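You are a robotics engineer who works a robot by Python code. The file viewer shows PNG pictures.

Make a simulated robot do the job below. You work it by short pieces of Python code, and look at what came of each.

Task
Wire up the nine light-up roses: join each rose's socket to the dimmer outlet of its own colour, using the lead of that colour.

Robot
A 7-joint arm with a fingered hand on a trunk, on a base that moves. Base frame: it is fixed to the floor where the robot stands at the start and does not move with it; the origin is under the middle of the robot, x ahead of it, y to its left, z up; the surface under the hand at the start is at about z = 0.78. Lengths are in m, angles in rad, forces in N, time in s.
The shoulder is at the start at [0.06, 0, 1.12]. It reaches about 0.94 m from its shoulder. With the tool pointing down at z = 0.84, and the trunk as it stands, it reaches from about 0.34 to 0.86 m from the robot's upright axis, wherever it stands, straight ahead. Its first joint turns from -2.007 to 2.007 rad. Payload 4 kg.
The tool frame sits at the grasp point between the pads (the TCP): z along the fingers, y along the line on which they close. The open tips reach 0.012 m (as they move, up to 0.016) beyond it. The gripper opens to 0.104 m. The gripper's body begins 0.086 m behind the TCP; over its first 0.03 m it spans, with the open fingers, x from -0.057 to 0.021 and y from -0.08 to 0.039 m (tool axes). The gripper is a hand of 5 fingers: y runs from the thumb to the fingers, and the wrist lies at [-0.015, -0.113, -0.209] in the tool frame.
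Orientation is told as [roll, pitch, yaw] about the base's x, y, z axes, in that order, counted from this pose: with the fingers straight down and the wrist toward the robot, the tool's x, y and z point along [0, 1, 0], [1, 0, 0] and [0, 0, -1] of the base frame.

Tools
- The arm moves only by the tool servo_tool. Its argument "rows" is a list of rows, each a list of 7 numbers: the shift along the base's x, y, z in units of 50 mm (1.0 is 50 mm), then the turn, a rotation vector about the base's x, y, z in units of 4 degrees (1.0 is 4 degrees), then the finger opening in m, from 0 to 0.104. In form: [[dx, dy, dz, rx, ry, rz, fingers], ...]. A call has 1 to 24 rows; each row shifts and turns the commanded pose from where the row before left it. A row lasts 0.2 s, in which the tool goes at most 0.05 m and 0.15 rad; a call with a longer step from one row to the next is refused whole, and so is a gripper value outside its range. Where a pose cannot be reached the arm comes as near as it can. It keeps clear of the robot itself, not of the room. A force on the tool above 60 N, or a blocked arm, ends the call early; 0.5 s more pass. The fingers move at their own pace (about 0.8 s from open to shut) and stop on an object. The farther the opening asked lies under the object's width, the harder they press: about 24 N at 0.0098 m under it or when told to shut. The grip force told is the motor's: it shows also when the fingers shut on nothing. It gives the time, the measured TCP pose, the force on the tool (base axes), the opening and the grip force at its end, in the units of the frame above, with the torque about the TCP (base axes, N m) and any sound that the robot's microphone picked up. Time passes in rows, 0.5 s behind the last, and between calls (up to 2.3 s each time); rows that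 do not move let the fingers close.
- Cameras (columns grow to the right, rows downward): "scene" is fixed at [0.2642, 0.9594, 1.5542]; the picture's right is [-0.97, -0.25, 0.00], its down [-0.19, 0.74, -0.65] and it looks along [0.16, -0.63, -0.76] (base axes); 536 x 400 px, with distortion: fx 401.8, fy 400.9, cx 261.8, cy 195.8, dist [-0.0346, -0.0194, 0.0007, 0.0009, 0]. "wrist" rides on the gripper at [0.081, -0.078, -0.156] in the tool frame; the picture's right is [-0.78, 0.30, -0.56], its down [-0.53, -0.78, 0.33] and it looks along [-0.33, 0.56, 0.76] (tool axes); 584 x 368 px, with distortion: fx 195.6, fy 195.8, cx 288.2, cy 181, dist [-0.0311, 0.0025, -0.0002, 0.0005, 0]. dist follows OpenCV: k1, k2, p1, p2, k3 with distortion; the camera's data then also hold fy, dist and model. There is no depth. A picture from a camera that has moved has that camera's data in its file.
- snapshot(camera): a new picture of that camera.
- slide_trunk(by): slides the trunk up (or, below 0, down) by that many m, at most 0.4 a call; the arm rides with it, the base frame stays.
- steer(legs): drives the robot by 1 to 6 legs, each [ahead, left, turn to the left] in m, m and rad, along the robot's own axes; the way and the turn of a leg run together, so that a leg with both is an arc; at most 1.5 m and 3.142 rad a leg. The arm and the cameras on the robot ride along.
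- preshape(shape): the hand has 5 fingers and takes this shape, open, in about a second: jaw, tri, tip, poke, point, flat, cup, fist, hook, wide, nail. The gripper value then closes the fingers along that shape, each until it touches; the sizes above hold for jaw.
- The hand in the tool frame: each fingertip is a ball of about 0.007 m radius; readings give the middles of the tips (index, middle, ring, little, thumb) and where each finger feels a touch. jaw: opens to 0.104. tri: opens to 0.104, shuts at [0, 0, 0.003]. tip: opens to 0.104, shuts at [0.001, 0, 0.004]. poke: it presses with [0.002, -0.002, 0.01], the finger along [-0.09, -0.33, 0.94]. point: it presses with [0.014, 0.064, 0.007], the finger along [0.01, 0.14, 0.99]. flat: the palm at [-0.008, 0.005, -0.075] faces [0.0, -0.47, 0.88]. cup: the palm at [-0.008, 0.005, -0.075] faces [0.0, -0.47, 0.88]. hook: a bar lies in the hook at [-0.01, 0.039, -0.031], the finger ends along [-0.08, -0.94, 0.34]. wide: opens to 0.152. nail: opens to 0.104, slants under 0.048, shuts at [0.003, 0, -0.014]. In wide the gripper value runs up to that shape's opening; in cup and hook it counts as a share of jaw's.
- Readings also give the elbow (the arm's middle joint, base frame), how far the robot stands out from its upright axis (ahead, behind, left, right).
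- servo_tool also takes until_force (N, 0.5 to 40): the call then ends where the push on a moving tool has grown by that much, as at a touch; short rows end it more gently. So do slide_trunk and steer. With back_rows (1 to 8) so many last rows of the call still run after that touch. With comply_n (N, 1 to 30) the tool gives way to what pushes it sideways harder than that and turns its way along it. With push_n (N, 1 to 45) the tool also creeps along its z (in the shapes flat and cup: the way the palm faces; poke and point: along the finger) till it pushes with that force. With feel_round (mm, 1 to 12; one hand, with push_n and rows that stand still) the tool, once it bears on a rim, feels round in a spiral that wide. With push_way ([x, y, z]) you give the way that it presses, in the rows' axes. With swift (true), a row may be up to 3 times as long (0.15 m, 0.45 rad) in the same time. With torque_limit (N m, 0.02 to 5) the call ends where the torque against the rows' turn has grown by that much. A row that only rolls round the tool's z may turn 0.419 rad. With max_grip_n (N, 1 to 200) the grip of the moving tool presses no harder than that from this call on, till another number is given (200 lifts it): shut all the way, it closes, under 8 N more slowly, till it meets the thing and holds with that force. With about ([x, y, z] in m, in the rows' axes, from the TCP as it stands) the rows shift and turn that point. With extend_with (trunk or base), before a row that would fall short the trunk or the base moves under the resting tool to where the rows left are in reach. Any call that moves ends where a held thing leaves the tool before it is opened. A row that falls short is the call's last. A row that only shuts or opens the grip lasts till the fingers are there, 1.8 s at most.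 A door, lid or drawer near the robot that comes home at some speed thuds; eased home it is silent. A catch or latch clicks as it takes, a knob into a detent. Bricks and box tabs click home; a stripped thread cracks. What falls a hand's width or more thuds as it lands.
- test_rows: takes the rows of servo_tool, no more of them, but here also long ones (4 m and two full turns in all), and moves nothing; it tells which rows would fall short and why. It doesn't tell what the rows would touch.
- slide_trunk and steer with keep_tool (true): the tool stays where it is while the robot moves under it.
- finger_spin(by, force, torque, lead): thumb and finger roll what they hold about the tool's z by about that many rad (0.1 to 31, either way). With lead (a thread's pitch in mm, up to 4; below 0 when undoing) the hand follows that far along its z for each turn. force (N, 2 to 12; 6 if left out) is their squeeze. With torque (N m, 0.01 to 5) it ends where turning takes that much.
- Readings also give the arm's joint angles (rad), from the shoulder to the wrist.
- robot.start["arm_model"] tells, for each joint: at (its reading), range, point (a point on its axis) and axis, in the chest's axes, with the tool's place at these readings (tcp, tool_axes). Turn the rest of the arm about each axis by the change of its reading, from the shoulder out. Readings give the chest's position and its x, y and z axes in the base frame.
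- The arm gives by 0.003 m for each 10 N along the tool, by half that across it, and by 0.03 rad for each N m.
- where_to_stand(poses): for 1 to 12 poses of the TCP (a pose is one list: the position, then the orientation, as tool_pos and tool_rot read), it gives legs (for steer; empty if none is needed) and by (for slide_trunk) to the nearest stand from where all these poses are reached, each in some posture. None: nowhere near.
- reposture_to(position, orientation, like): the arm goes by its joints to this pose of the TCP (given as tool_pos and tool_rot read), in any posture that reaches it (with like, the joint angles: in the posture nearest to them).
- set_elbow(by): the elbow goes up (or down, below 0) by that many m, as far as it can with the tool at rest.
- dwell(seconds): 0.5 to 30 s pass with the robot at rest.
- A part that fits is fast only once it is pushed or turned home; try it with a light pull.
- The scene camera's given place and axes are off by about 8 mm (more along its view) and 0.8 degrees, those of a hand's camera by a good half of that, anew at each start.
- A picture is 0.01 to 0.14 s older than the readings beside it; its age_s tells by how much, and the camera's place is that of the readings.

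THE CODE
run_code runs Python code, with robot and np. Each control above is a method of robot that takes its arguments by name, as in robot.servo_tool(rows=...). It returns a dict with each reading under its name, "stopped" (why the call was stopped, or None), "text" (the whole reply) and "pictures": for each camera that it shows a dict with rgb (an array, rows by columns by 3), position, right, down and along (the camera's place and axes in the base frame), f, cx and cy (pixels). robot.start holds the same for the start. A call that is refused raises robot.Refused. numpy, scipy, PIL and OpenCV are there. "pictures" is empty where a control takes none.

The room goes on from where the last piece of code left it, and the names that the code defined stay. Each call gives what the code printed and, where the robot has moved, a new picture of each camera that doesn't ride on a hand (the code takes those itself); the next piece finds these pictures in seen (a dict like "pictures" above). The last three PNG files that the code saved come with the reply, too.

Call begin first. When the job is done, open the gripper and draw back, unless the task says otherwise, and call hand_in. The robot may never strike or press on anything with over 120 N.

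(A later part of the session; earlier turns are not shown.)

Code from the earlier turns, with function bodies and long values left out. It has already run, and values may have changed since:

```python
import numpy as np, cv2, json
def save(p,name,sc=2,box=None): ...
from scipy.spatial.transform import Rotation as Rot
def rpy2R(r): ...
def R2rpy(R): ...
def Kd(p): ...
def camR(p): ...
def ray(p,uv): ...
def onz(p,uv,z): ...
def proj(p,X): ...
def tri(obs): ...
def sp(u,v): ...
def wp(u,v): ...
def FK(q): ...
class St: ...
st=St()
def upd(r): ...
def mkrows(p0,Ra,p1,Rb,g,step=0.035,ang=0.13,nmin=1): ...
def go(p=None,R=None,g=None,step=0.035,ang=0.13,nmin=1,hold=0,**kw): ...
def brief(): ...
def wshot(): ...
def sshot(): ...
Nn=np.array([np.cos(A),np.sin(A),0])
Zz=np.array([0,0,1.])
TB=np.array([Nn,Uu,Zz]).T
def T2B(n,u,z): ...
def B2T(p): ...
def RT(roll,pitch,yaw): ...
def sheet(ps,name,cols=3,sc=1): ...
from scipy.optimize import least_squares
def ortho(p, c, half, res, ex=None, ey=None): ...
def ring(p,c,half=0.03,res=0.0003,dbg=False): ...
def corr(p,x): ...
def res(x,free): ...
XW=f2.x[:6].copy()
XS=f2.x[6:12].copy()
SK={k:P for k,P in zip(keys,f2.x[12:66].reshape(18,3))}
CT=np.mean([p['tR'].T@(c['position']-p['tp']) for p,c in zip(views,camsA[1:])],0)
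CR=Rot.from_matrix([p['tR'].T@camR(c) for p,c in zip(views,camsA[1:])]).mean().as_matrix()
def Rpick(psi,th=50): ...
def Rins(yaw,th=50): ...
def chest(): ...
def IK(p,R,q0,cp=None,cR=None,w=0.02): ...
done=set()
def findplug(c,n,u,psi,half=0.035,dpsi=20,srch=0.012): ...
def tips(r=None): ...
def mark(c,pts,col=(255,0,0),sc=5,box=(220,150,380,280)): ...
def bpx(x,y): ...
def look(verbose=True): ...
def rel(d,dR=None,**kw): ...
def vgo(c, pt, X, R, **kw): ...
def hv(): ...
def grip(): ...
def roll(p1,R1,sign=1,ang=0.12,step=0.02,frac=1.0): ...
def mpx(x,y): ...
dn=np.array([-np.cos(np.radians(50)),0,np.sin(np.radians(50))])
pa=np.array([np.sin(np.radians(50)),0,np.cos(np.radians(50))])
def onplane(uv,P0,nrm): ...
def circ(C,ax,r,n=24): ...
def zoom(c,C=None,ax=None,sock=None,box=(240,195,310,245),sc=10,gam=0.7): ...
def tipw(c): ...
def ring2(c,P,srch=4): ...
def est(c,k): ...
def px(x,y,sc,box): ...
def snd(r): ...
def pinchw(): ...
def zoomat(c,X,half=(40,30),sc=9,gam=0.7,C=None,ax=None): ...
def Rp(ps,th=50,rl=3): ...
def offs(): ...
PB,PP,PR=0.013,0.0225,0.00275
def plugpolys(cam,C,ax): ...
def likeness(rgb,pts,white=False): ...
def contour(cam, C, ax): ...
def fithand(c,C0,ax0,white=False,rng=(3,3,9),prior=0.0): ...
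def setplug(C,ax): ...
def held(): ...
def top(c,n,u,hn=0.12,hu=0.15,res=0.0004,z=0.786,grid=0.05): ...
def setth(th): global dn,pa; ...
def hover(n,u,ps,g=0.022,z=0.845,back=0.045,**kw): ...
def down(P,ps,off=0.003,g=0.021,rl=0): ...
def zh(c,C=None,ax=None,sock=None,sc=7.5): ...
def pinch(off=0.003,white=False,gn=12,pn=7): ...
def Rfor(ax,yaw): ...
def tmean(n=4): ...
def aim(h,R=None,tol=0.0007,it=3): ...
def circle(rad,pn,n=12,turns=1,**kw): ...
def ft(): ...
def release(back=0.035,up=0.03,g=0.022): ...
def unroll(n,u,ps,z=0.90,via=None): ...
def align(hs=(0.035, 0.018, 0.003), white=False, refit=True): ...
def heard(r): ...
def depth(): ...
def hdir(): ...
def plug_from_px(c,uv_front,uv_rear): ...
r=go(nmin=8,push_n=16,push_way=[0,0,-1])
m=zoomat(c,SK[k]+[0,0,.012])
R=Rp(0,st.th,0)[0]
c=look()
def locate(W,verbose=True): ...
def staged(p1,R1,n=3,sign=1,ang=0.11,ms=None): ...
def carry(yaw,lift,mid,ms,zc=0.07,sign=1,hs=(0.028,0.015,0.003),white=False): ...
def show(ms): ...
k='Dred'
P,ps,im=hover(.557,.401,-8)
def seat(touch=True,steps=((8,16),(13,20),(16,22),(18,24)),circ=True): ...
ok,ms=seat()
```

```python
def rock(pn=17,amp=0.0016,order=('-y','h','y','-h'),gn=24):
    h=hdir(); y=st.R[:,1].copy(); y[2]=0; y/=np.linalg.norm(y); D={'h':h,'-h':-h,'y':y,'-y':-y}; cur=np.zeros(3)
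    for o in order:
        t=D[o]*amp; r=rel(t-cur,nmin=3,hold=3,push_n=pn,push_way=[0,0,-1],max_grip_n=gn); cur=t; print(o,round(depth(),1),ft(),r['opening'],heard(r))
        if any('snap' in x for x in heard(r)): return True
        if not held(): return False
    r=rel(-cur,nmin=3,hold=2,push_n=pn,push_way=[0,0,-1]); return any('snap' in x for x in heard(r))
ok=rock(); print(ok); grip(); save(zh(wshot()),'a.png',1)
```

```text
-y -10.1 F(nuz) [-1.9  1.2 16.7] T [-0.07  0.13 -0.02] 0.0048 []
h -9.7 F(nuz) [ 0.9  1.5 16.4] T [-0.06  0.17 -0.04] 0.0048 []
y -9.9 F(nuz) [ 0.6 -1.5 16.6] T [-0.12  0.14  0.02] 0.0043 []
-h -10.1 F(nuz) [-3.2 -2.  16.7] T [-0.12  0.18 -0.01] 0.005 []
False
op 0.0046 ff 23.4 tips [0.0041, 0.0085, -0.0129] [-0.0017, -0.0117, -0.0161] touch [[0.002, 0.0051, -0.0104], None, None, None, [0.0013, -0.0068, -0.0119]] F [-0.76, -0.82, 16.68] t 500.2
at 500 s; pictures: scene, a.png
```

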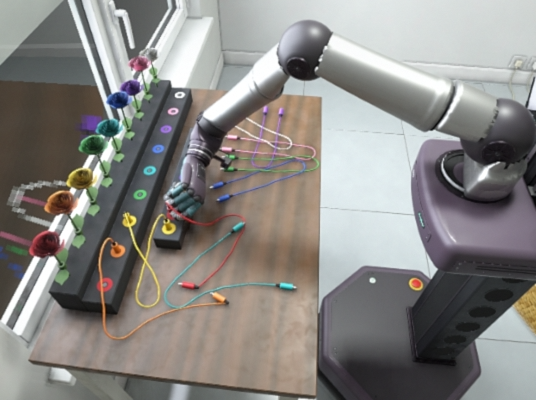

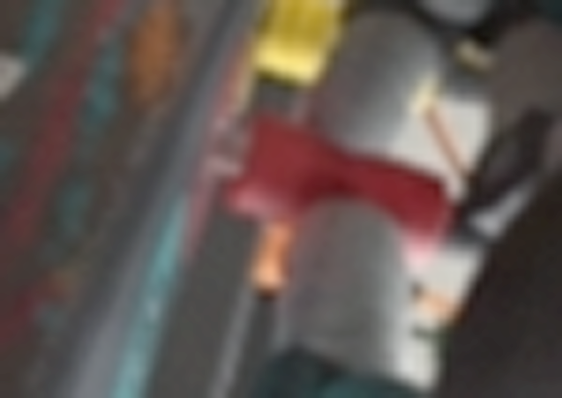

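```python
def twist(deg,pn,about_pt=None,axis='h',n=5,hold=3,**kw):
    h=hdir(); y=np.cross(h,Zz); y*=np.sign(y@st.R[:,1])
    a=np.cross(-y,-Zz) if axis=='h' else np.cross(h,-Zz)   # thumb side down / wrist down
    rv=a*np.radians(deg); ab=st.R@(st.G if about_pt is None else about_pt)
    rows=[list(map(float,np.r_[0,0,0,rv/n/np.radians(4),st.g]))]*n+[[0,0,0,0,0,0,st.g]]*hold
    r=upd(robot.servo_tool(rows=rows,about=list(map(float,ab)),push_n=pn,push_way=[0,0,-1],**kw)); print('twist',deg,round(depth(),1),ft(),r['opening'],heard(r),'camz',round((st.p+st.R@CT)[2],3)); return any('snap' in x for x in heard(r))
ms=[]
ok=twist(5,17); ms.append(zh(wshot())); grip()
if not ok:
    r=go(nmin=8,push_n=22,push_way=[0,0,-1],max_grip_n=28); print(round(depth(),1),ft(),heard(r)); ok=bool(heard(r)); ms.append(zh(wshot())); grip()
sheet(ms,'a.png',2)
```

```text
twist 5 -13.4 F(nuz) [-0.5 -2.2 15. ] T [-0.13  0.04  0.02] 0.0045 [] camz 0.818
op 0.0045 ff 24.4 tips [0.0041, 0.0085, -0.0129] [-0.0014, -0.0122, -0.0161] touch [[0.0019, 0.0034, -0.0106], None, None, None, [0.0022, -0.0066, -0.0109]] F [-0.14, -2.24, 14.97] t 501.9
-16.0 F(nuz) [-1.4 -1.8 19. ] T [-0.14  0.11  0.  ] ['heard: snap']
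op 0.0047 ff 24.0 tips [0.003, 0.0092, -0.0134] [-0.0026, -0.0114, -0.0158] touch [[0.0023, 0.0048, -0.0106], None, None, None, [0.0009, -0.0069, -0.0108]] F [-1.1, -1.99, 19.05] t 503.8
at 504 s; pictures: scene, a.png
```

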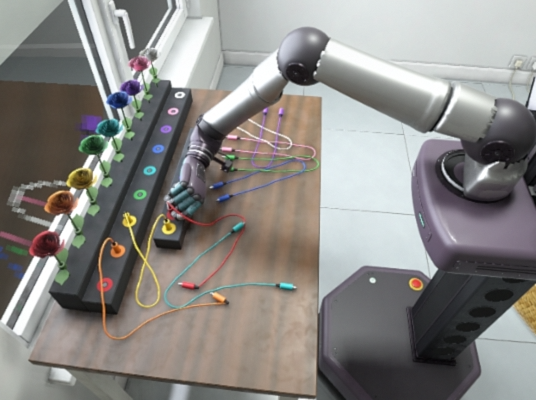

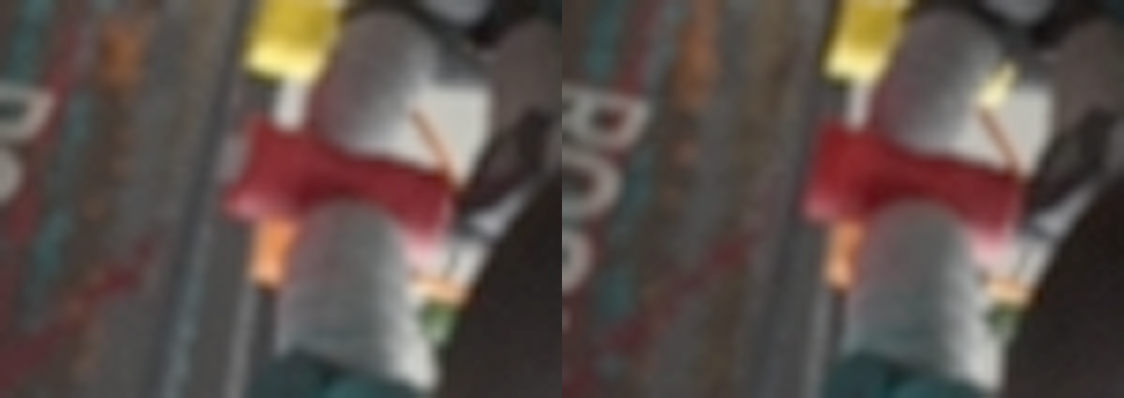

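```python
c=release(up=0.04); m=[zoomat(c,SK[k]+[0,0,.012]),zoomat(c,SK['Dyellow']+[0,0,.012])]
sheet(m,'a.png',2,0.7)
unroll(.50,.42,0,via=(.60,.33,.93))
R=Rp(0,st.th,0)[0]; go(T2B(.45,.46,.93)-R@st.G,R,hold=1); c=look(); brief()
save(top(c,.53,.50,0.2,0.2,0.0005),'b.png',1); save(sshot(),'c.png',3,(20,140,340,400))
```

```text
rel F(nuz) [ 0.2 -0.8  1. ] T [ 0.01  0.01 -0.04] None
F(nuz) [ 0.4  0.5 -0.6] T [ 0.03 -0.02  0.01]
loc 2 [-0.1 -0.6 -0.2  0.8 -0.2  0.1] rms 0.02
p [0.3856 0.5209 0.915 ] rpy [ 28.5  -0.3 -82. ] F [0.2, 0.2, 0.3] op 0.0224 0.1 q [-1.45, 0.922, -0.963, 2.063, -0.14, 0.562, 2.553] base [-0.0499, 0.3494, 0.146] chz 1.121
at 517 s; pictures: scene, a.png, b.png, c.png
```

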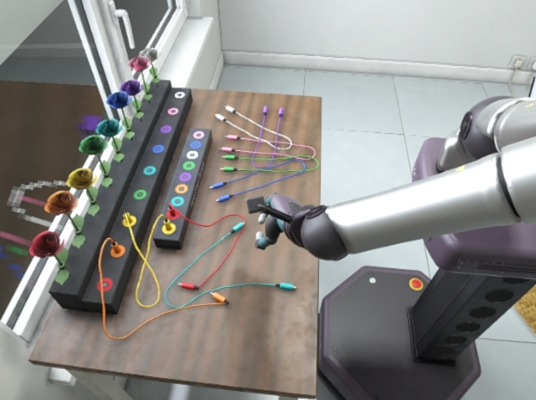

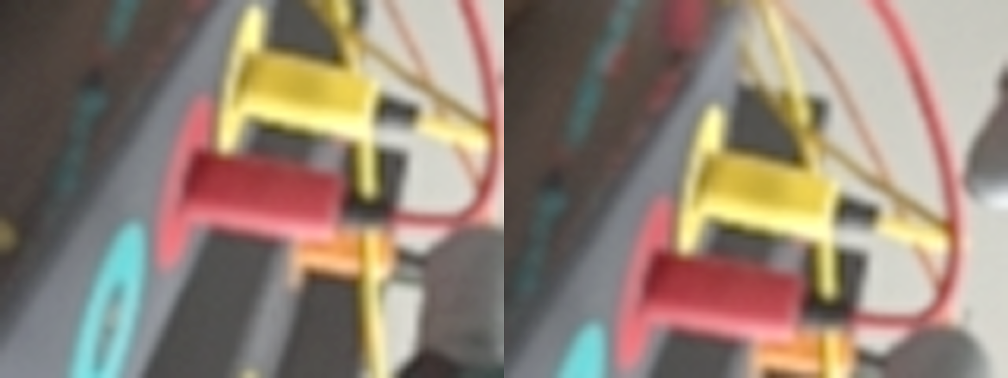

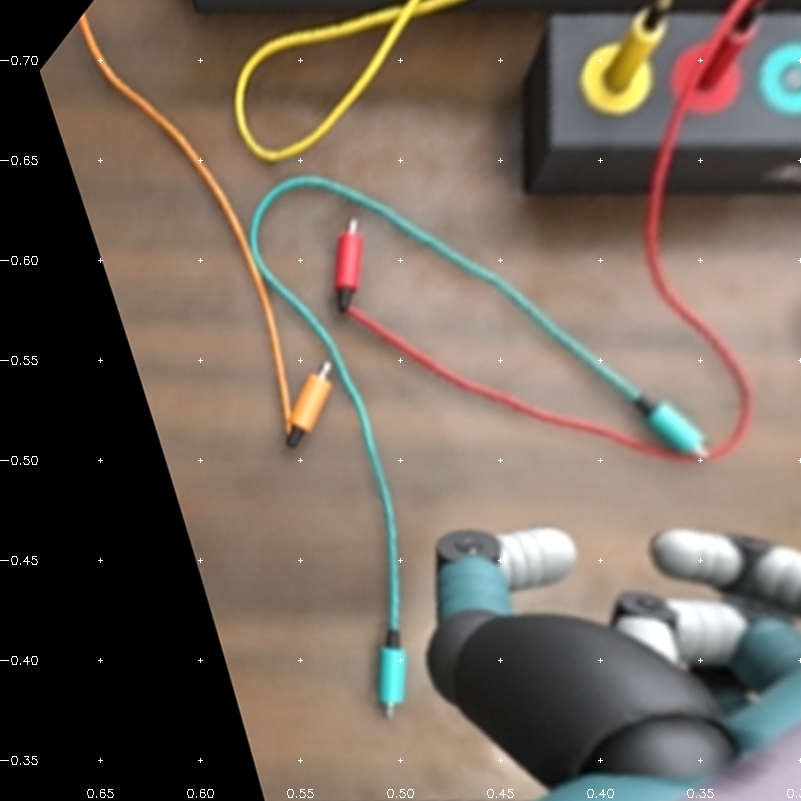

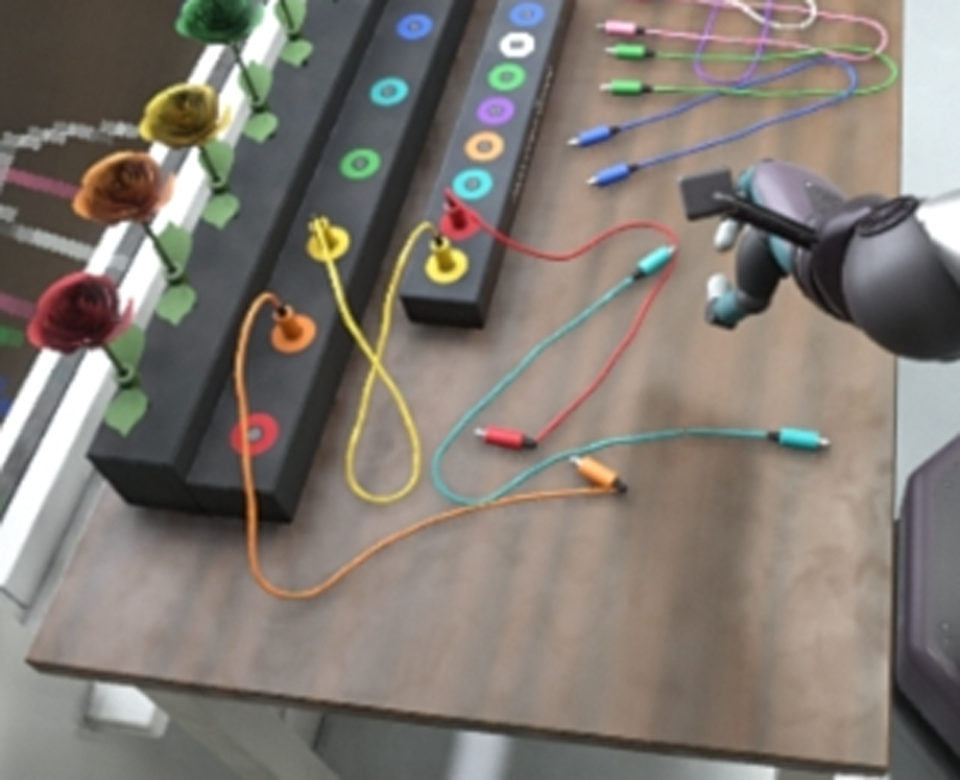

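```python
k='Rred'
P,ps,im=hover(.599,.526,-8)
down(P,ps,off=0.0055); ms=pinch(0.0055)
go(T2B(.597,.526,.83),step=0.008); c=look(False); C,ax=fithand(c,st.C,st.ax,rng=(2,2,6)); setplug(C,ax); ms.append(zh(c,C,ax))
R=Rfor(st.ax,65)
print(np.degrees(Rot.from_matrix(R@st.R.T).as_rotvec()))
if staged(T2B(.62,.53,.90),R,sign=-1):
    go(SK[k]+[0,0,0.075]-0.03*Nn-R@st.tip,R,step=0.012,hold=1); c=look(); brief(); grip(); ms.append(zh(c,st.C,st.ax))
s_=corr(sshot(),XS)
sheet(ms,'a.png',4,0.7); save(c,'w.png',2); save(s_,'c.png',5,(70,190,250,350))
```

```text
plug [0.5988 0.5262 0.786 ] -5.0 3222
STOPPED: stopped in row 10: the force on the tool changed by as much as was asked; the commanded pose now lies on the row's line, as far along as the tool got
down [-5.4362  1.1864  2.1696] [[-0.0033, 0.0205, -0.0081], None, None, None, None]
op 0.0066 ff 12.4 tips [0.0054, 0.0093, -0.0145] [0.0024, -0.0134, -0.016] touch [[0.0046, 0.005, -0.0123], None, None, None, [0.0037, -0.0085, -0.0119]] F [-0.69, -0.07, 5.77] t 527.6
z 0.7873
fit [-0.05 -1.   -3.76] 0.67 C [  7.2  -2.  -10.8] ax [ 0.881 -0.066  0.468]
op 0.0058 ff 5.2 tips [0.0037, 0.0094, -0.0129] [0.0029, -0.0125, -0.0153] touch [[0.0027, 0.0035, -0.0123], None, None, None, [0.003, -0.0083, -0.0137]] F [0.9, -0.6, -0.4] t 529.1
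[1.  1.4]
fit [-0.15 -0.83  0.28] 0.67 C [  7.   -2.8 -10.9] ax [ 0.881 -0.061  0.469]
fit [ 0.07 -0.08  0.35] 0.7 C [  7.1  -2.9 -10.9] ax [ 0.882 -0.055  0.469]
[-116.0668   10.444   115.0704]
0.0058 6.1 [0.3 0.6] | 0.0058 5.6 [0.1 2.9] | 0.006 5.5 [0.4 2.1] | 
loc 1 [-1.1 -0.8 -0.2  0.6 -0.8  0.1] rms 0.08
p [0.5402 0.6164 0.8976] rpy [-60.3  -9.4  65.8] F [0.3, 0.3, 0.1] op 0.006 5.8 q [-0.707, 0.963, -0.311, 1.922, -2.852, 0.932, 2.206] base [-0.0499, 0.3494, 0.146] chz 1.1212
op 0.006 ff 5.8 tips [0.0037, 0.0094, -0.0129] [0.0018, -0.0136, -0.0152] touch [[0.0027, 0.0037, -0.0118], None, None, None, [0.0017, -0.0078, -0.0136]] F [0.3, 0.3, 0.1] t 539.8
at 540 s; pictures: scene, a.png, w.png, c.png
```

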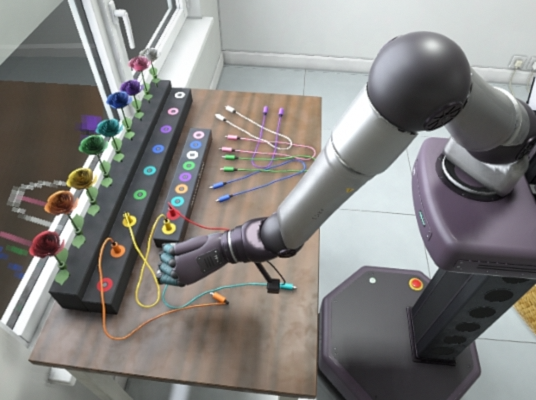

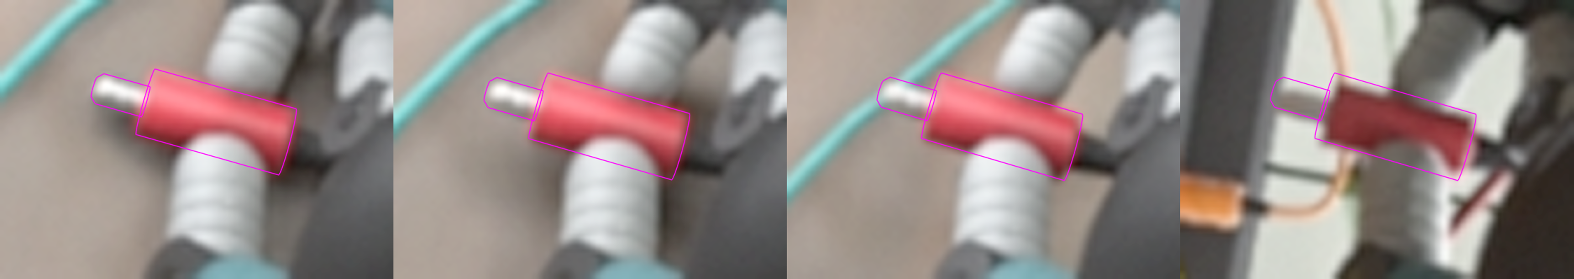

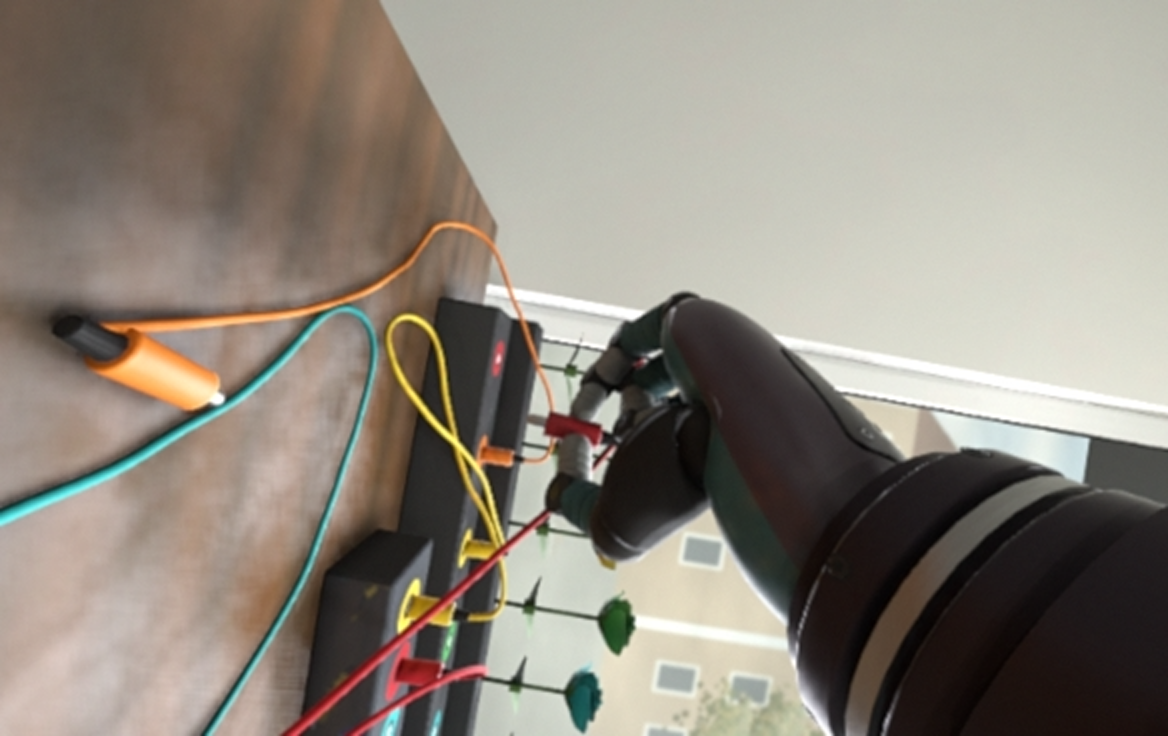

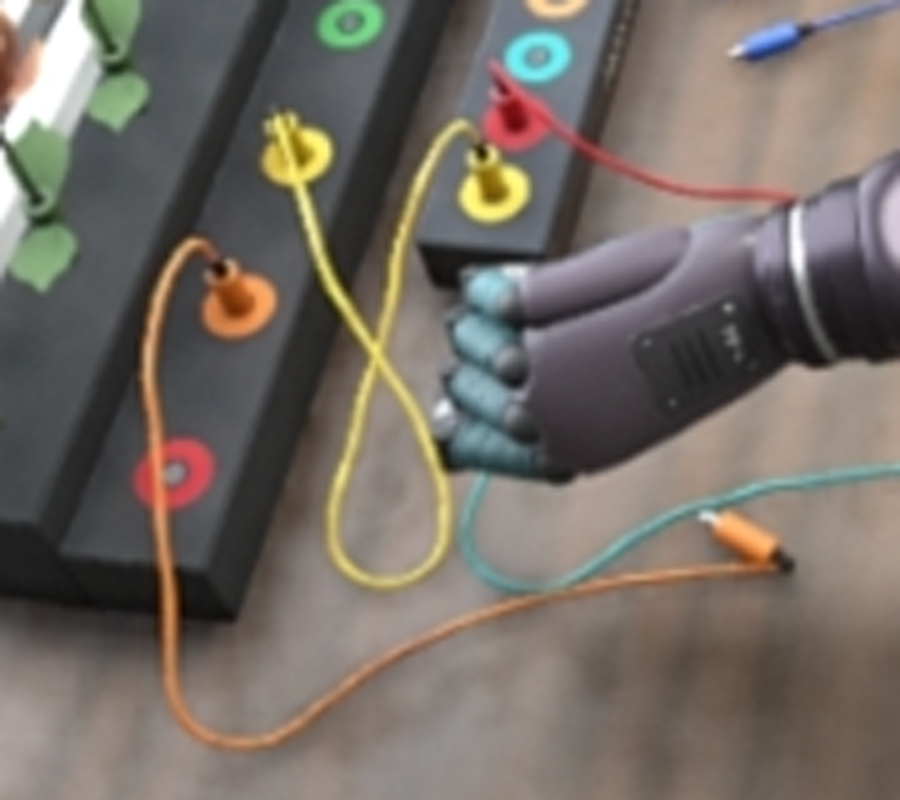

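```python
q0=np.array(st.r['joint angles'])
for yaw in (30,40,50,65):
    R=Rfor(st.ax,yaw); p1=SK[k]+[0,0,0.07]-R@st.tip
    rows=mkrows(st.p,st.R,st.p,R,0,ang=0.12)+mkrows(st.p,R,p1,R,0,step=0.03)+mkrows(p1,R,p1-[0,0,0.085],R,0,step=0.03)
    t=robot.test_rows(rows=rows); q,e,pts=IK(p1-[0,0,0.08],R,q0); print(yaw,t['text'].split('\n')[0][:260],q.round(2),round(e,3))
```

```text
30 every row is in reach [-0.6   1.37 -0.16  0.99 -1.71  0.74  1.13] 0.0
40 every row is in reach [-0.72  1.35 -0.43  1.13 -1.91  0.51  1.48] 0.0
50 every row is in reach [-0.62  1.29 -0.3   1.23 -2.43  0.55  1.77] 0.0
65 would fall short: row 1, 2, 3 (row 1: joint 5 at its end (1 is at the shoulder); short by 0.001 m and 0.07 rad; another posture of the arm reaches the last pose; with extend_with the robot looks for a place from which the rows are in reach) [-0.2   1.25  0.28  1.29 -2.86  0.62  1.44] 0.148
at 540 s; pictures: scene
```

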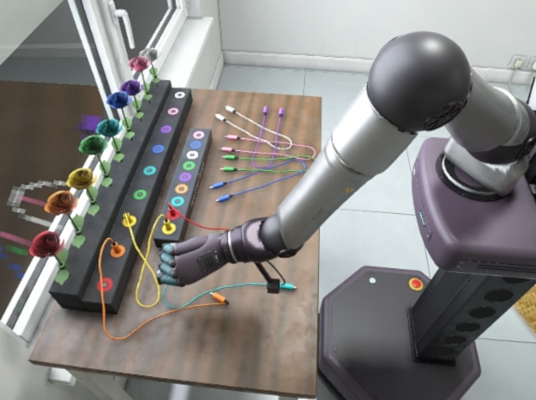

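```python
def curve3d(pa_,A_,pb_,B_):
    B_=np.array(B_,float); t=np.linspace(0,len(B_)-1,200); Bd=np.c_[np.interp(t,np.arange(len(B_)),B_[:,0]),np.interp(t,np.arange(len(B_)),B_[:,1])]
    vb=ray(pb_,Bd); out=[]
    for a in A_:
        va=ray(pa_,a)[0]; nrm=np.cross(va,vb); dist=np.abs(nrm@(pb_['position']-pa_['position']))/np.linalg.norm(nrm,axis=1); j=dist.argmin()
        out.append(np.r_[B2T(tri([(pa_,a),(pb_,Bd[j])])),dist[j]])
    return np.array(out)
print(curve3d(s_,[px(x,y,5,(70,190)) for x,y in [(152,320),(150,400),(158,470),(165,540),(170,620)]],c,[px(x,y,2,(0,0)) for x,y in [(556,425),(551,395),(540,365),(528,335),(512,295),(497,255),(480,232)]]))
R=Rfor(st.ax,45); go(None,R,ang=0.08); brief()
```

```text
[[0.7615 0.5264 0.8816 0.0001]
 [0.7557 0.5545 0.8692 0.0003]
 [0.7482 0.5774 0.856  0.0002]
 [0.7413 0.5995 0.8428 0.0001]
 [0.7347 0.6248 0.8279 0.0002]]
p [0.5415 0.616  0.8967] rpy [-61.8  -3.3  53.3] F [0.7, -0.5, -0.6] op 0.006 5.4 q [-0.857, 0.983, -0.367, 1.819, -2.356, 0.749, 1.895] base [-0.0499, 0.3494, 0.146] chz 1.1212
at 541 s; pictures: scene
```

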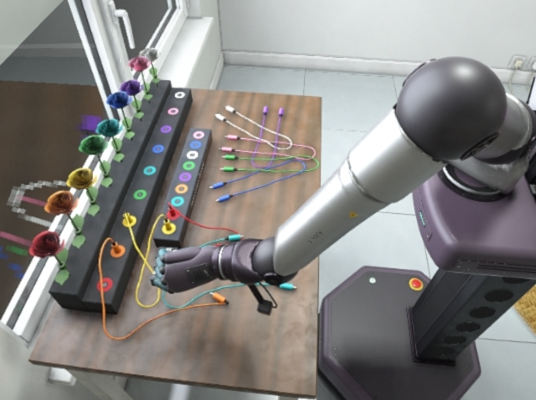

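```python
go(SK[k]+TB@np.array([-0.045,0,0.05])-R@st.tip,R,step=0.012); c=look(); print(est(c,k))
go(SK[k]+TB@np.array([-0.032,0,0.014])-R@st.tip,R,step=0.008,hold=1); c=look(); print(est(c,k),ft())
rel(SK[k]+[0,0,0.013]-tipw(c),step=0.004,hold=2); grip(); brief()
c=align((0.010,0.006,0.003)); print(ft(),B2T(c['position']))
save(zh(c,st.C,st.ax,k,sc=10),'b.png',1); save(c,'w.png',1.5); save(sshot(),'c.png',5,(70,190,250,350))
```

```text
loc 2 [-1.3 -1.2 -1.   0.6 -0.3 -2.1] rms 0.11
[-43.7224   1.3183  50.1691]
loc 1 [-1.8 -0.9 -0.1  0.4 -0.7  0.1] rms 0.08
[-31.4605   0.3816  11.3922] F(nuz) [-0.2  0.5  0.2] T [-0.   -0.02  0.01]
op 0.006 ff 5.5 tips [0.0037, 0.0094, -0.0129] [0.0018, -0.0136, -0.0152] touch [[0.0022, 0.0038, -0.0118], None, None, None, [0.0018, -0.0078, -0.0119]] F [-0.22, -0.18, -0.49] t 549.6
p [0.6791 0.6591 0.8654] rpy [-62.3  -3.   53.2] F [-0.22, -0.18, -0.49] op 0.006 5.5 q [-0.71, 1.271, -0.422, 1.237, -2.18, 0.49, 1.665] base [-0.0499, 0.3494, 0.146] chz 1.1221
est [-1.3  0.5 12.7] filt [-1.3  0.5 12.7] rings 1 ax [ 0.  -0.3]
est [-0.  -0.9 10.2] filt [-0.1 -0.8 10.1] rings 1 ax [ 0.1 -0.4]
est [-0.9  1.1  7.1] filt [-0.2  0.7  6.7] rings 1 ax [-0.  -0.3]
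est [ 0.9 -0.7  4.7] filt [ 0.1 -0.3  3. ] rings 0 ax [ 0.  -0.4]
F(nuz) [ 0.8 -0.2 -0.2] T [-0.02 -0.02  0.  ] [0.5842 0.6284 0.8534]
at 552 s; pictures: scene, b.png, w.png, c.png
```

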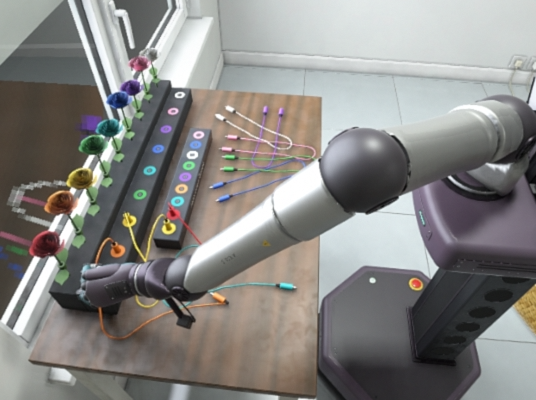

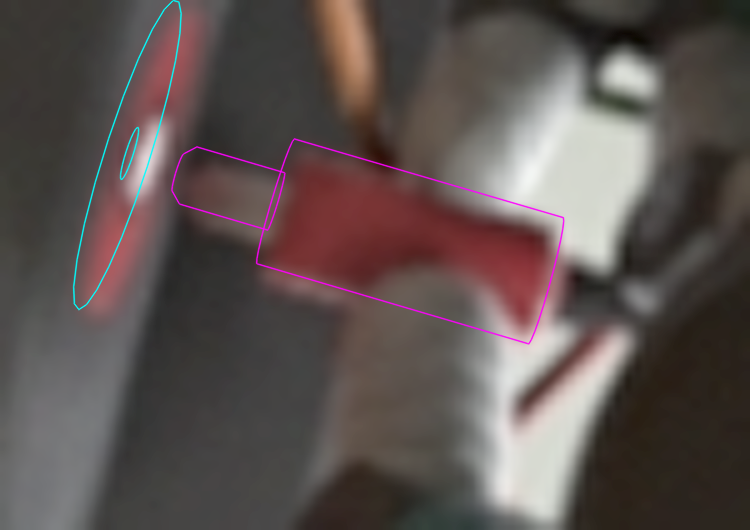

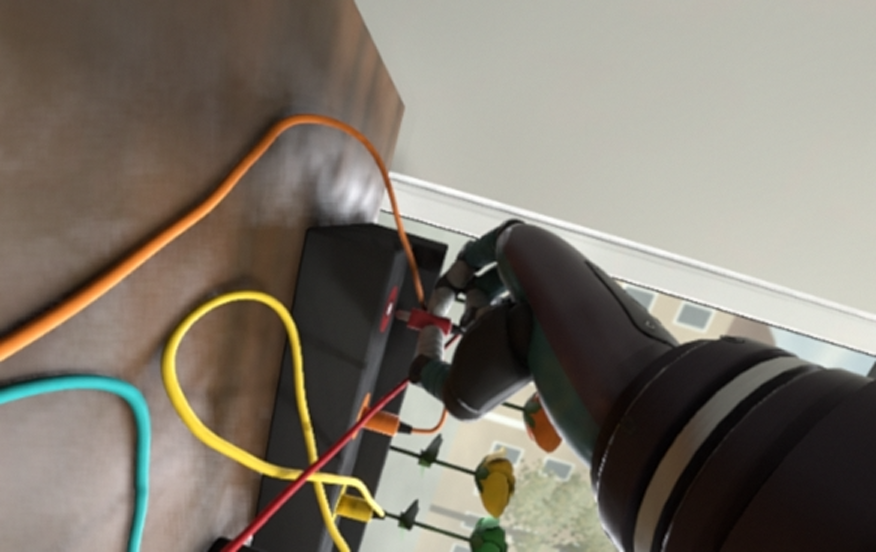

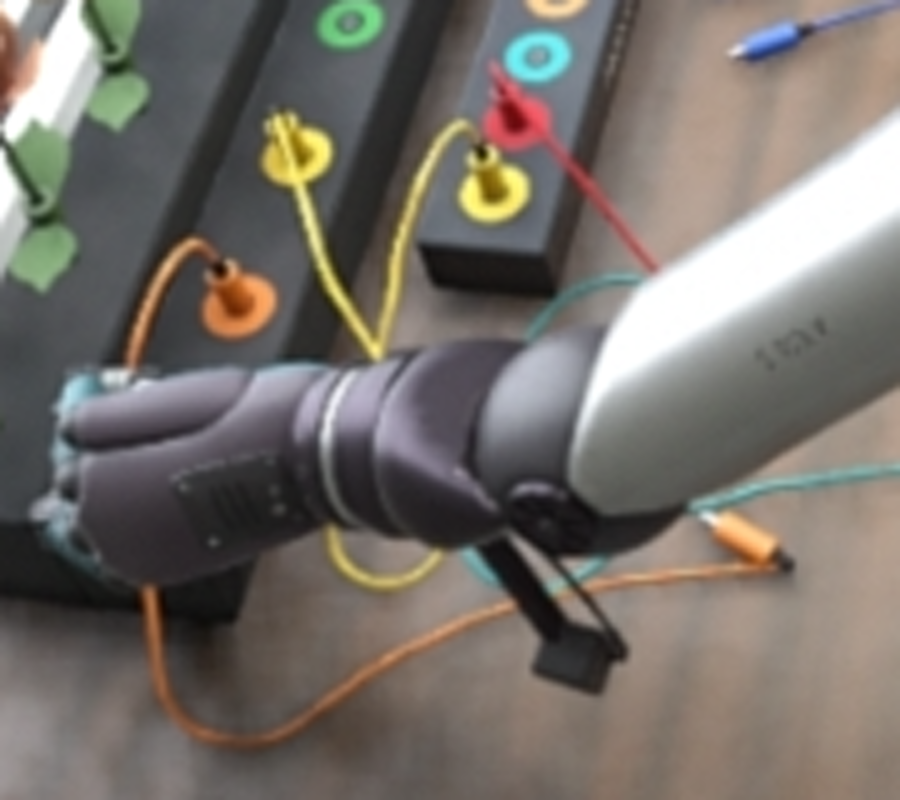

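```python
def ydir():
    y=st.R[:,1].copy(); y[2]=0; return y/np.linalg.norm(y)
def snapped(r): return any('snap' in h for h in heard(r))
def push(pn,gn,hold=6):
    F=np.array(st.r.get('mean force',st.r['wrist_force'])); F[2]=0
    r=rel(np.clip(F*0.0006,-0.002,0.002) if np.linalg.norm(F)>0.8 else np.zeros(3),nmin=3,hold=hold,push_n=pn,push_way=[0,0,-1],max_grip_n=gn)
    print(pn,round(depth(),1),ft(),r['opening'],r['finger_force'],heard(r)); return snapped(r)
def seat(touch=True,circ=True,tw=(3,3)):
    ms=[]
    if touch:
        r=rel([0,0,-0.010],step=0.001,until_force=2.2); print('touch',round(depth(),1),ft()); ms.append(zh(wshot()))
    if circ and held():
        r=circle(0.0013,3.5,n=10,max_grip_n=12); print('circ',round(depth(),1),ft(),offs()); ms.append(zh(wshot()))
    ok=False
    for f in (lambda:push(8,16),lambda:push(13,21),lambda:twist(tw[0],15),lambda:push(17,24),lambda:twist(tw[1],17),lambda:push(20,26)):
        if not held(): print('LOST'); break
        if f(): ok=True; break
    if ok: push(16,24)
    ms.append(zh(wshot())); return ok,ms
rel(0.0017*ydir(),hold=1)
ok,ms=seat(); print(ok)
if ok: c=release(up=0.04); ms.append(cv2.resize(zoomat(c,SK[k]+[0,0,.012]),ms[0].shape[1::-1]))
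sheet(ms,'a.png',4,0.75)
```

```text
STOPPED: stopped in row 8: the force on the tool changed by as much as was asked; the commanded pose now lies on the row's line, as far along as the tool got
touch -0.6 F(nuz) [-1.1 -0.2  1.6] T [ 0.02  0.04 -0.03]
circ -3.1 F(nuz) [-1.5 -0.7  3.1] T [-0.03  0.05  0.03] [2.6 3.1]
8 -4.1 F(nuz) [-0.5 -0.5  7.4] T [0.02 0.08 0.02] 0.0037 16.0 []
13 -5.7 F(nuz) [-0.9 -1.1 10.9] T [0.14 0.14 0.03] 0.0036 21.1 []
twist 3 -7.1 F(nuz) [-1.9 -1.9 14.5] T [0.08 0.18 0.03] 0.0037 [] camz 0.838
17 -8.2 F(nuz) [ 0.6 -1.1 16.2] T [0.1  0.14 0.04] 0.0038 24.0 []
twist 3 -9.5 F(nuz) [ 0.5 -1.3 16.5] T [ 0.09  0.13 -0.01] 0.0038 [] camz 0.831
20 -9.9 F(nuz) [ 0.8 -0.8 18.9] T [0.15 0.17 0.01] 0.0038 23.9 []
False
at 569 s; pictures: scene, a.png
```

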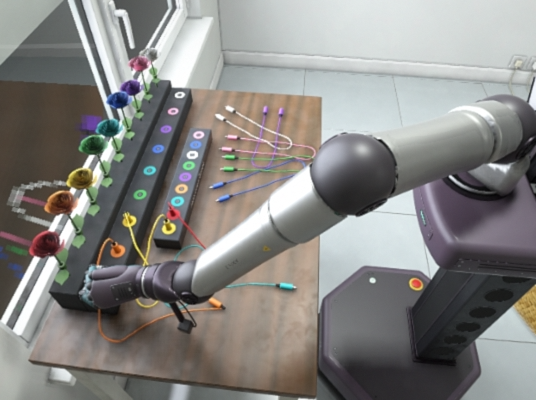

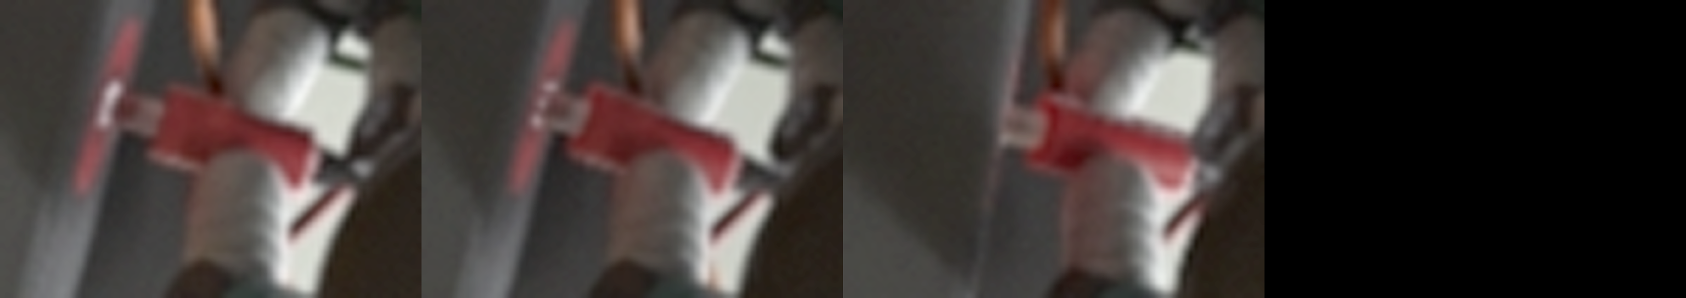

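```python
h=hdir(); ms=[]
twist(-4,6); go(nmin=5,push_n=5,push_way=[0,0,-1],max_grip_n=16); print(round(depth(),1),ft(),offs(),(st.p+st.R@st.tip-SK[k])@h*1000); ms.append(zh(wshot()))
for i in range(3):
    r=rel(0.0018*h,nmin=3,hold=4,push_n=5,push_way=[0,0,-1]); F=np.array(r['mean force']); print(round(depth(),1),'Fh',round(F@h,1),'Fy',round(F@ydir(),1),offs(),(st.p+st.R@st.tip-SK[k])@h*1000); ms.append(zh(wshot()))
    if F@h<-1.5: break
sheet(ms,'a.png',4,0.75)
```

```text
twist -4 -8.3 F(nuz) [2.9 0.9 6.5] T [ 0.03 -0.02 -0.04] 0.0033 [] camz 0.838
-8.2 F(nuz) [1.3 1.4 6. ] T [ 0.05 -0.03 -0.03] [3.3 2.8] -2.0356086577711054
-8.0 Fh -1.0 Fy 1.1 [2.3 1.9] -1.5377499917928055
-6.6 Fh -2.1 Fy 2.0 [1.5 2.6] 0.9894425990344934
at 576 s; pictures: scene, a.png
```

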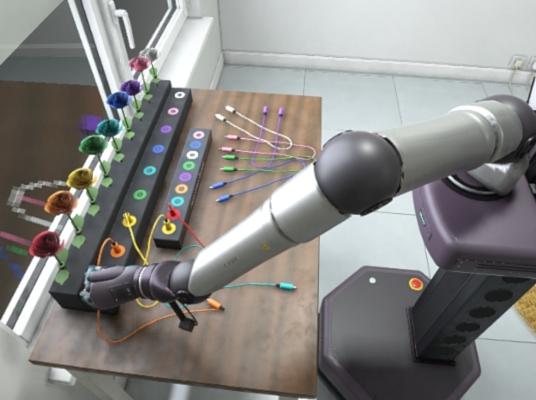

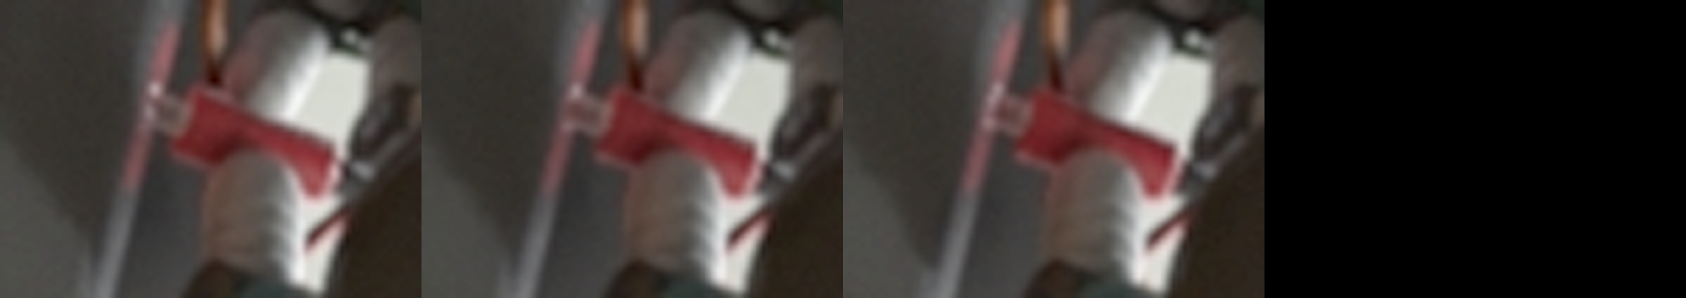

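```python
ms=[]
def stat(tag):
    F=np.array(st.r.get('mean force',st.r['wrist_force'])); h=hdir(); print(tag,'d',round(depth(),1),'Fh',round(F@h,1),'Fy',round(F@ydir(),1),'Fz',round(F[2],1),offs(),'eh',round((st.p+st.R@st.tip-SK[k])@h*1000,1),st.r['opening'],st.r['finger_force'],heard(st.r))
rel(-0.001*h+0.001*ydir(),nmin=3,hold=4,push_n=2.5,push_way=[0,0,-1]); stat('a')
go(nmin=6,push_n=2,push_way=[0,0,-1],max_grip_n=4); stat('b'); ms.append(zh(wshot()))
for i in range(3):
    r=rel(0.0016*h,nmin=3,hold=4,push_n=2,push_way=[0,0,-1]); stat(i); ms.append(zh(wshot()))
    if np.array(r['mean force'])@h<-1.3 or not held(): break
sheet(ms,'a.png',4,0.75)
```

```text
a d -6.5 Fh -1.0 Fy -0.4 Fz 2.7 [1.9 3.1] eh 0.9 0.0034 16.5 []
b d -7.2 Fh -0.5 Fy -0.6 Fz 2.0 [1.5 2.4] eh 1.1 0.0038 2.5 []
0 d -5.7 Fh -0.7 Fy 0.2 Fz 1.8 [2.7 2.4] eh 3.4 0.0037 3.2 []
1 d -7.6 Fh -0.6 Fy 0.0 Fz 1.6 [3. 2.] eh 5.0 0.0034 2.9 []
2 d -6.7 Fh -0.7 Fy 0.4 Fz 2.0 [3.3 4.3] eh 7.0 0.0036 3.5 []
at 584 s; pictures: scene, a.png
```

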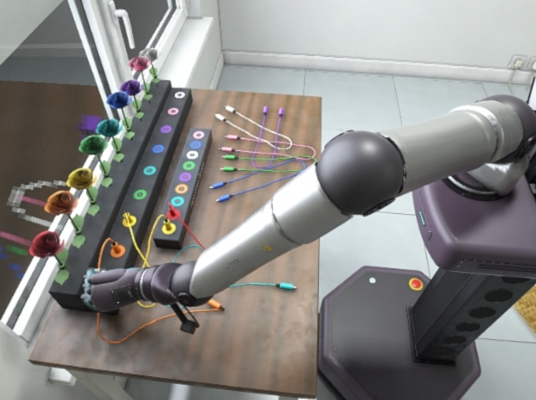

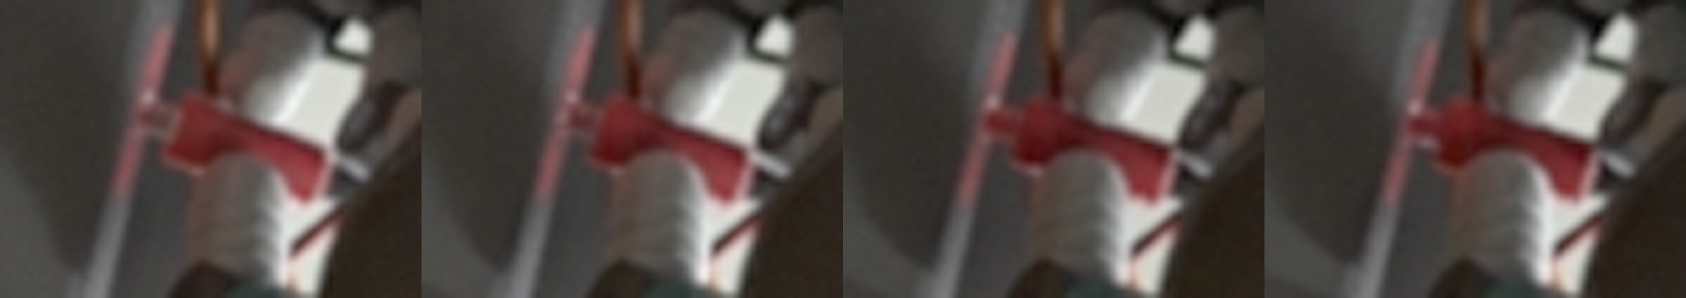

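```python
ms=[]
rel(-0.0047*h,nmin=5,hold=4,push_n=2,push_way=[0,0,-1]); stat('a'); ms.append(zh(wshot()))
go(nmin=8,push_n=5,push_way=[0,0,-1],max_grip_n=9); stat('b'); ms.append(zh(wshot()))
ok=push(9,16); stat('c'); ms.append(zh(wshot()))
if not ok: ok=push(14,22); stat('d'); ms.append(zh(wshot()))
sheet(ms,'a.png',4,0.75)
```

```text
a d -7.8 Fh 1.1 Fy -0.0 Fz 1.7 [3.4 2.9] eh 1.6 0.0041 2.7 []
b d -8.3 Fh 0.6 Fy -0.7 Fz 4.1 [4.4 3.8] eh 1.2 0.0041 9.1 []
9 -11.0 F(nuz) [-1.9 -0.8  8.2] T [ 0.03  0.1  -0.01] 0.0035 16.1 []
c d -11.0 Fh 0.9 Fy -1.8 Fz 8.2 [3.  3.1] eh 2.0 0.0035 16.1 []
14 -12.5 F(nuz) [-1.4 -0.1 13.3] T [ 0.06  0.12 -0.03] 0.0031 22.0 []
d d -12.5 Fh 1.0 Fy -1.0 Fz 13.3 [4.6 2.8] eh 2.0 0.0031 22.0 []
at 592 s; pictures: scene, a.png
```

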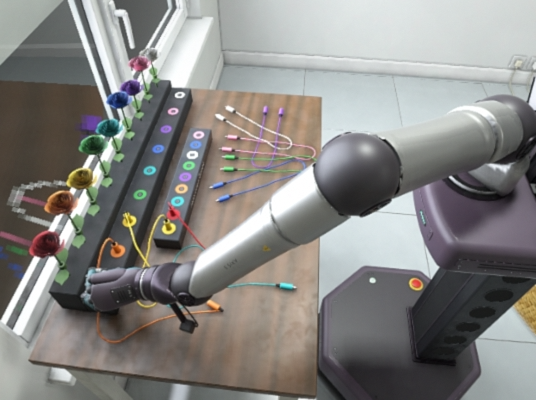

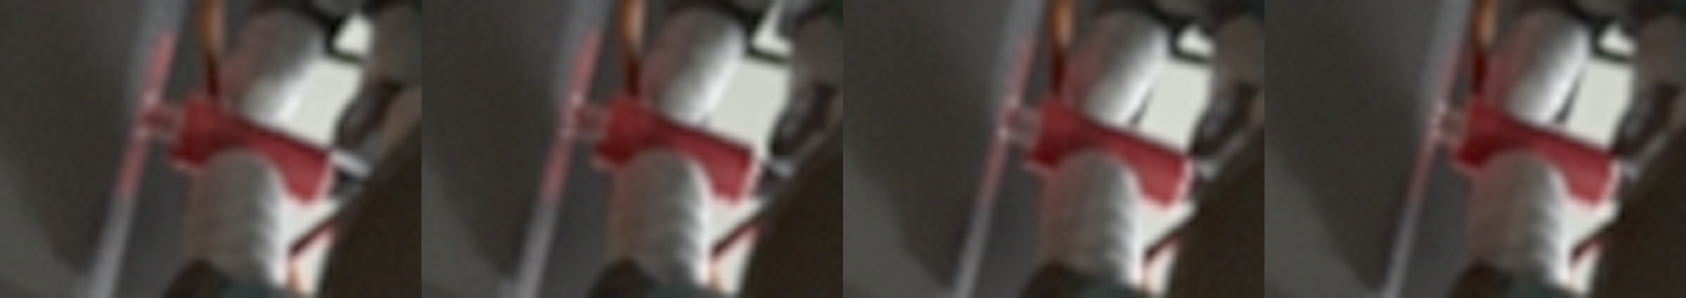

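```python
def regrasp(white=False,fwd=0.0018,top=0.0075,level=True):
    go(nmin=6,push_n=1.5,push_way=[0,0,-1],max_grip_n=8); go(g=0.021,nmin=2,hold=1); c=look(False)
    C0=st.C.copy()-0.003*st.ax; axc=c['TR'].T@(-Zz)
    C,ax=fithand(c,C0+0.0015*dn,axc,white,rng=(6,3,4)); m=zh(c,C,ax)
    along=(C-st.G)@axc; dz=(PB-top)-along; print('regrasp up',round(dz*1000,1),'y',round(C[1]*1000,1))
    R=st.R
    if level:
        y=st.R[:,1]; w=np.cross(y,ydir()); R=Rot.from_rotvec(w).as_matrix()@st.R
        R=Rot.from_rotvec(np.cross(-ydir(),-Zz)*np.radians(2)).as_matrix()@R
    X=st.p+st.R@st.G+[0,0,np.clip(dz,0,0.012)]-fwd*hdir()+np.clip(C[1]+0.0028,-.003,.003)*ydir()
    go(X-R@st.G,R,step=0.003,ang=0.04,hold=1); m2=zh(wshot())
    go(g=0,nmin=3,max_grip_n=7); stat('regr'); c=look(False); C,ax=fithand(c,st.G+0.0055*pa+0.0015*dn+[0,-.0025,0],c['TR'].T@(-Zz),white,rng=(3,3,4)); setplug(C,ax)
    return [m,m2,zh(c,C,ax)]
ms=regrasp()
ok,m2=seat(False,False); print(ok); sheet(ms+m2,'a.png',4,0.75)
```

```text
fit [-6.2  -1.99 16.5 ] 0.47 C [ -1.9  -4.2 -14. ] ax [0.866 0.203 0.457]
regrasp up 9.2 y -4.2
regr d -5.0 Fh 0.5 Fy 1.4 Fz -0.0 [3.  3.1] eh 2.9 0.0051 7.0 []
fit [-0.58 -1.87 11.12] 0.61 C [  6.6  -4.3 -10.9] ax [0.872 0.154 0.464]
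8 -5.0 F(nuz) [0.4 1.2 8.3] T [ 0.07  0.03 -0.01] 0.004 15.8 []
13 -6.0 F(nuz) [-0.  -0.4 12.1] T [0.07 0.09 0.  ] 0.0039 20.8 []
twist 3 -11.9 F(nuz) [-1.9 -0.8 12.4] T [0.08 0.07 0.02] 0.004 ['heard: snap'] camz 0.831
16 -12.3 F(nuz) [-0.1  0.9 15.5] T [ 0.06  0.07 -0.01] 0.004 23.8 []
True
at 607 s; pictures: scene, a.png
```

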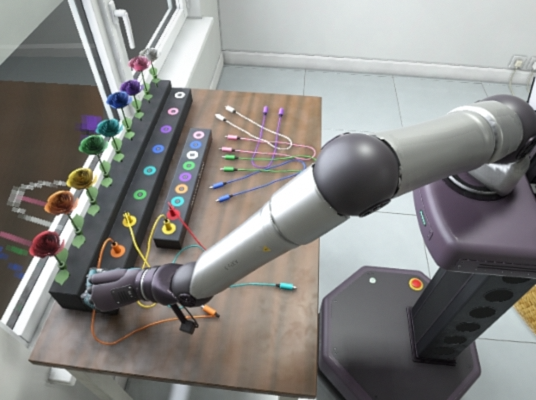

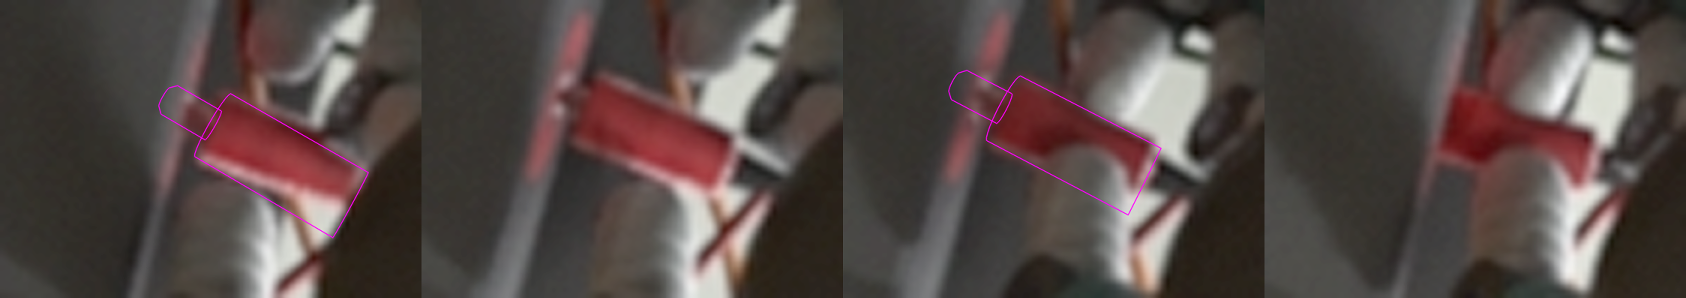

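```python
c=release(up=0.045,back=0.04); save(zoomat(c,SK[k]+[0,0,.012]),'a.png',0.7)
go(T2B(.64,.56,.94),step=0.02)
R=Rp(0,st.th,0)[0]; roll(T2B(.45,.47,.94)-R@st.G,R,sign=1,ang=0.14,step=0.03); go(hold=1); c=look(); brief()
save(top(c,.55,.50,0.2,0.2,0.0005),'b.png',1); save(sshot(),'c.png',3,(20,140,340,400))
```

```text
rel F(nuz) [0.2 0.1 0.7] T [ 0.    0.   -0.02] None
F(nuz) [ 0.8 -0.3 -0.5] T [-0.   -0.02  0.01]
loc 2 [ 1.1 -0.2  0.3  0.3  1.   0.1] rms 0.04
p [0.385  0.5275 0.9272] rpy [ 27.8   0.1 -82.2] F [-0.29, -0.26, 0.13] op 0.023 0.1 q [-1.108, 0.658, -0.515, 2.046, -0.723, 0.754, 3.011] base [-0.0499, 0.3494, 0.146] chz 1.1217
at 623 s; pictures: scene, a.png, b.png, c.png
```

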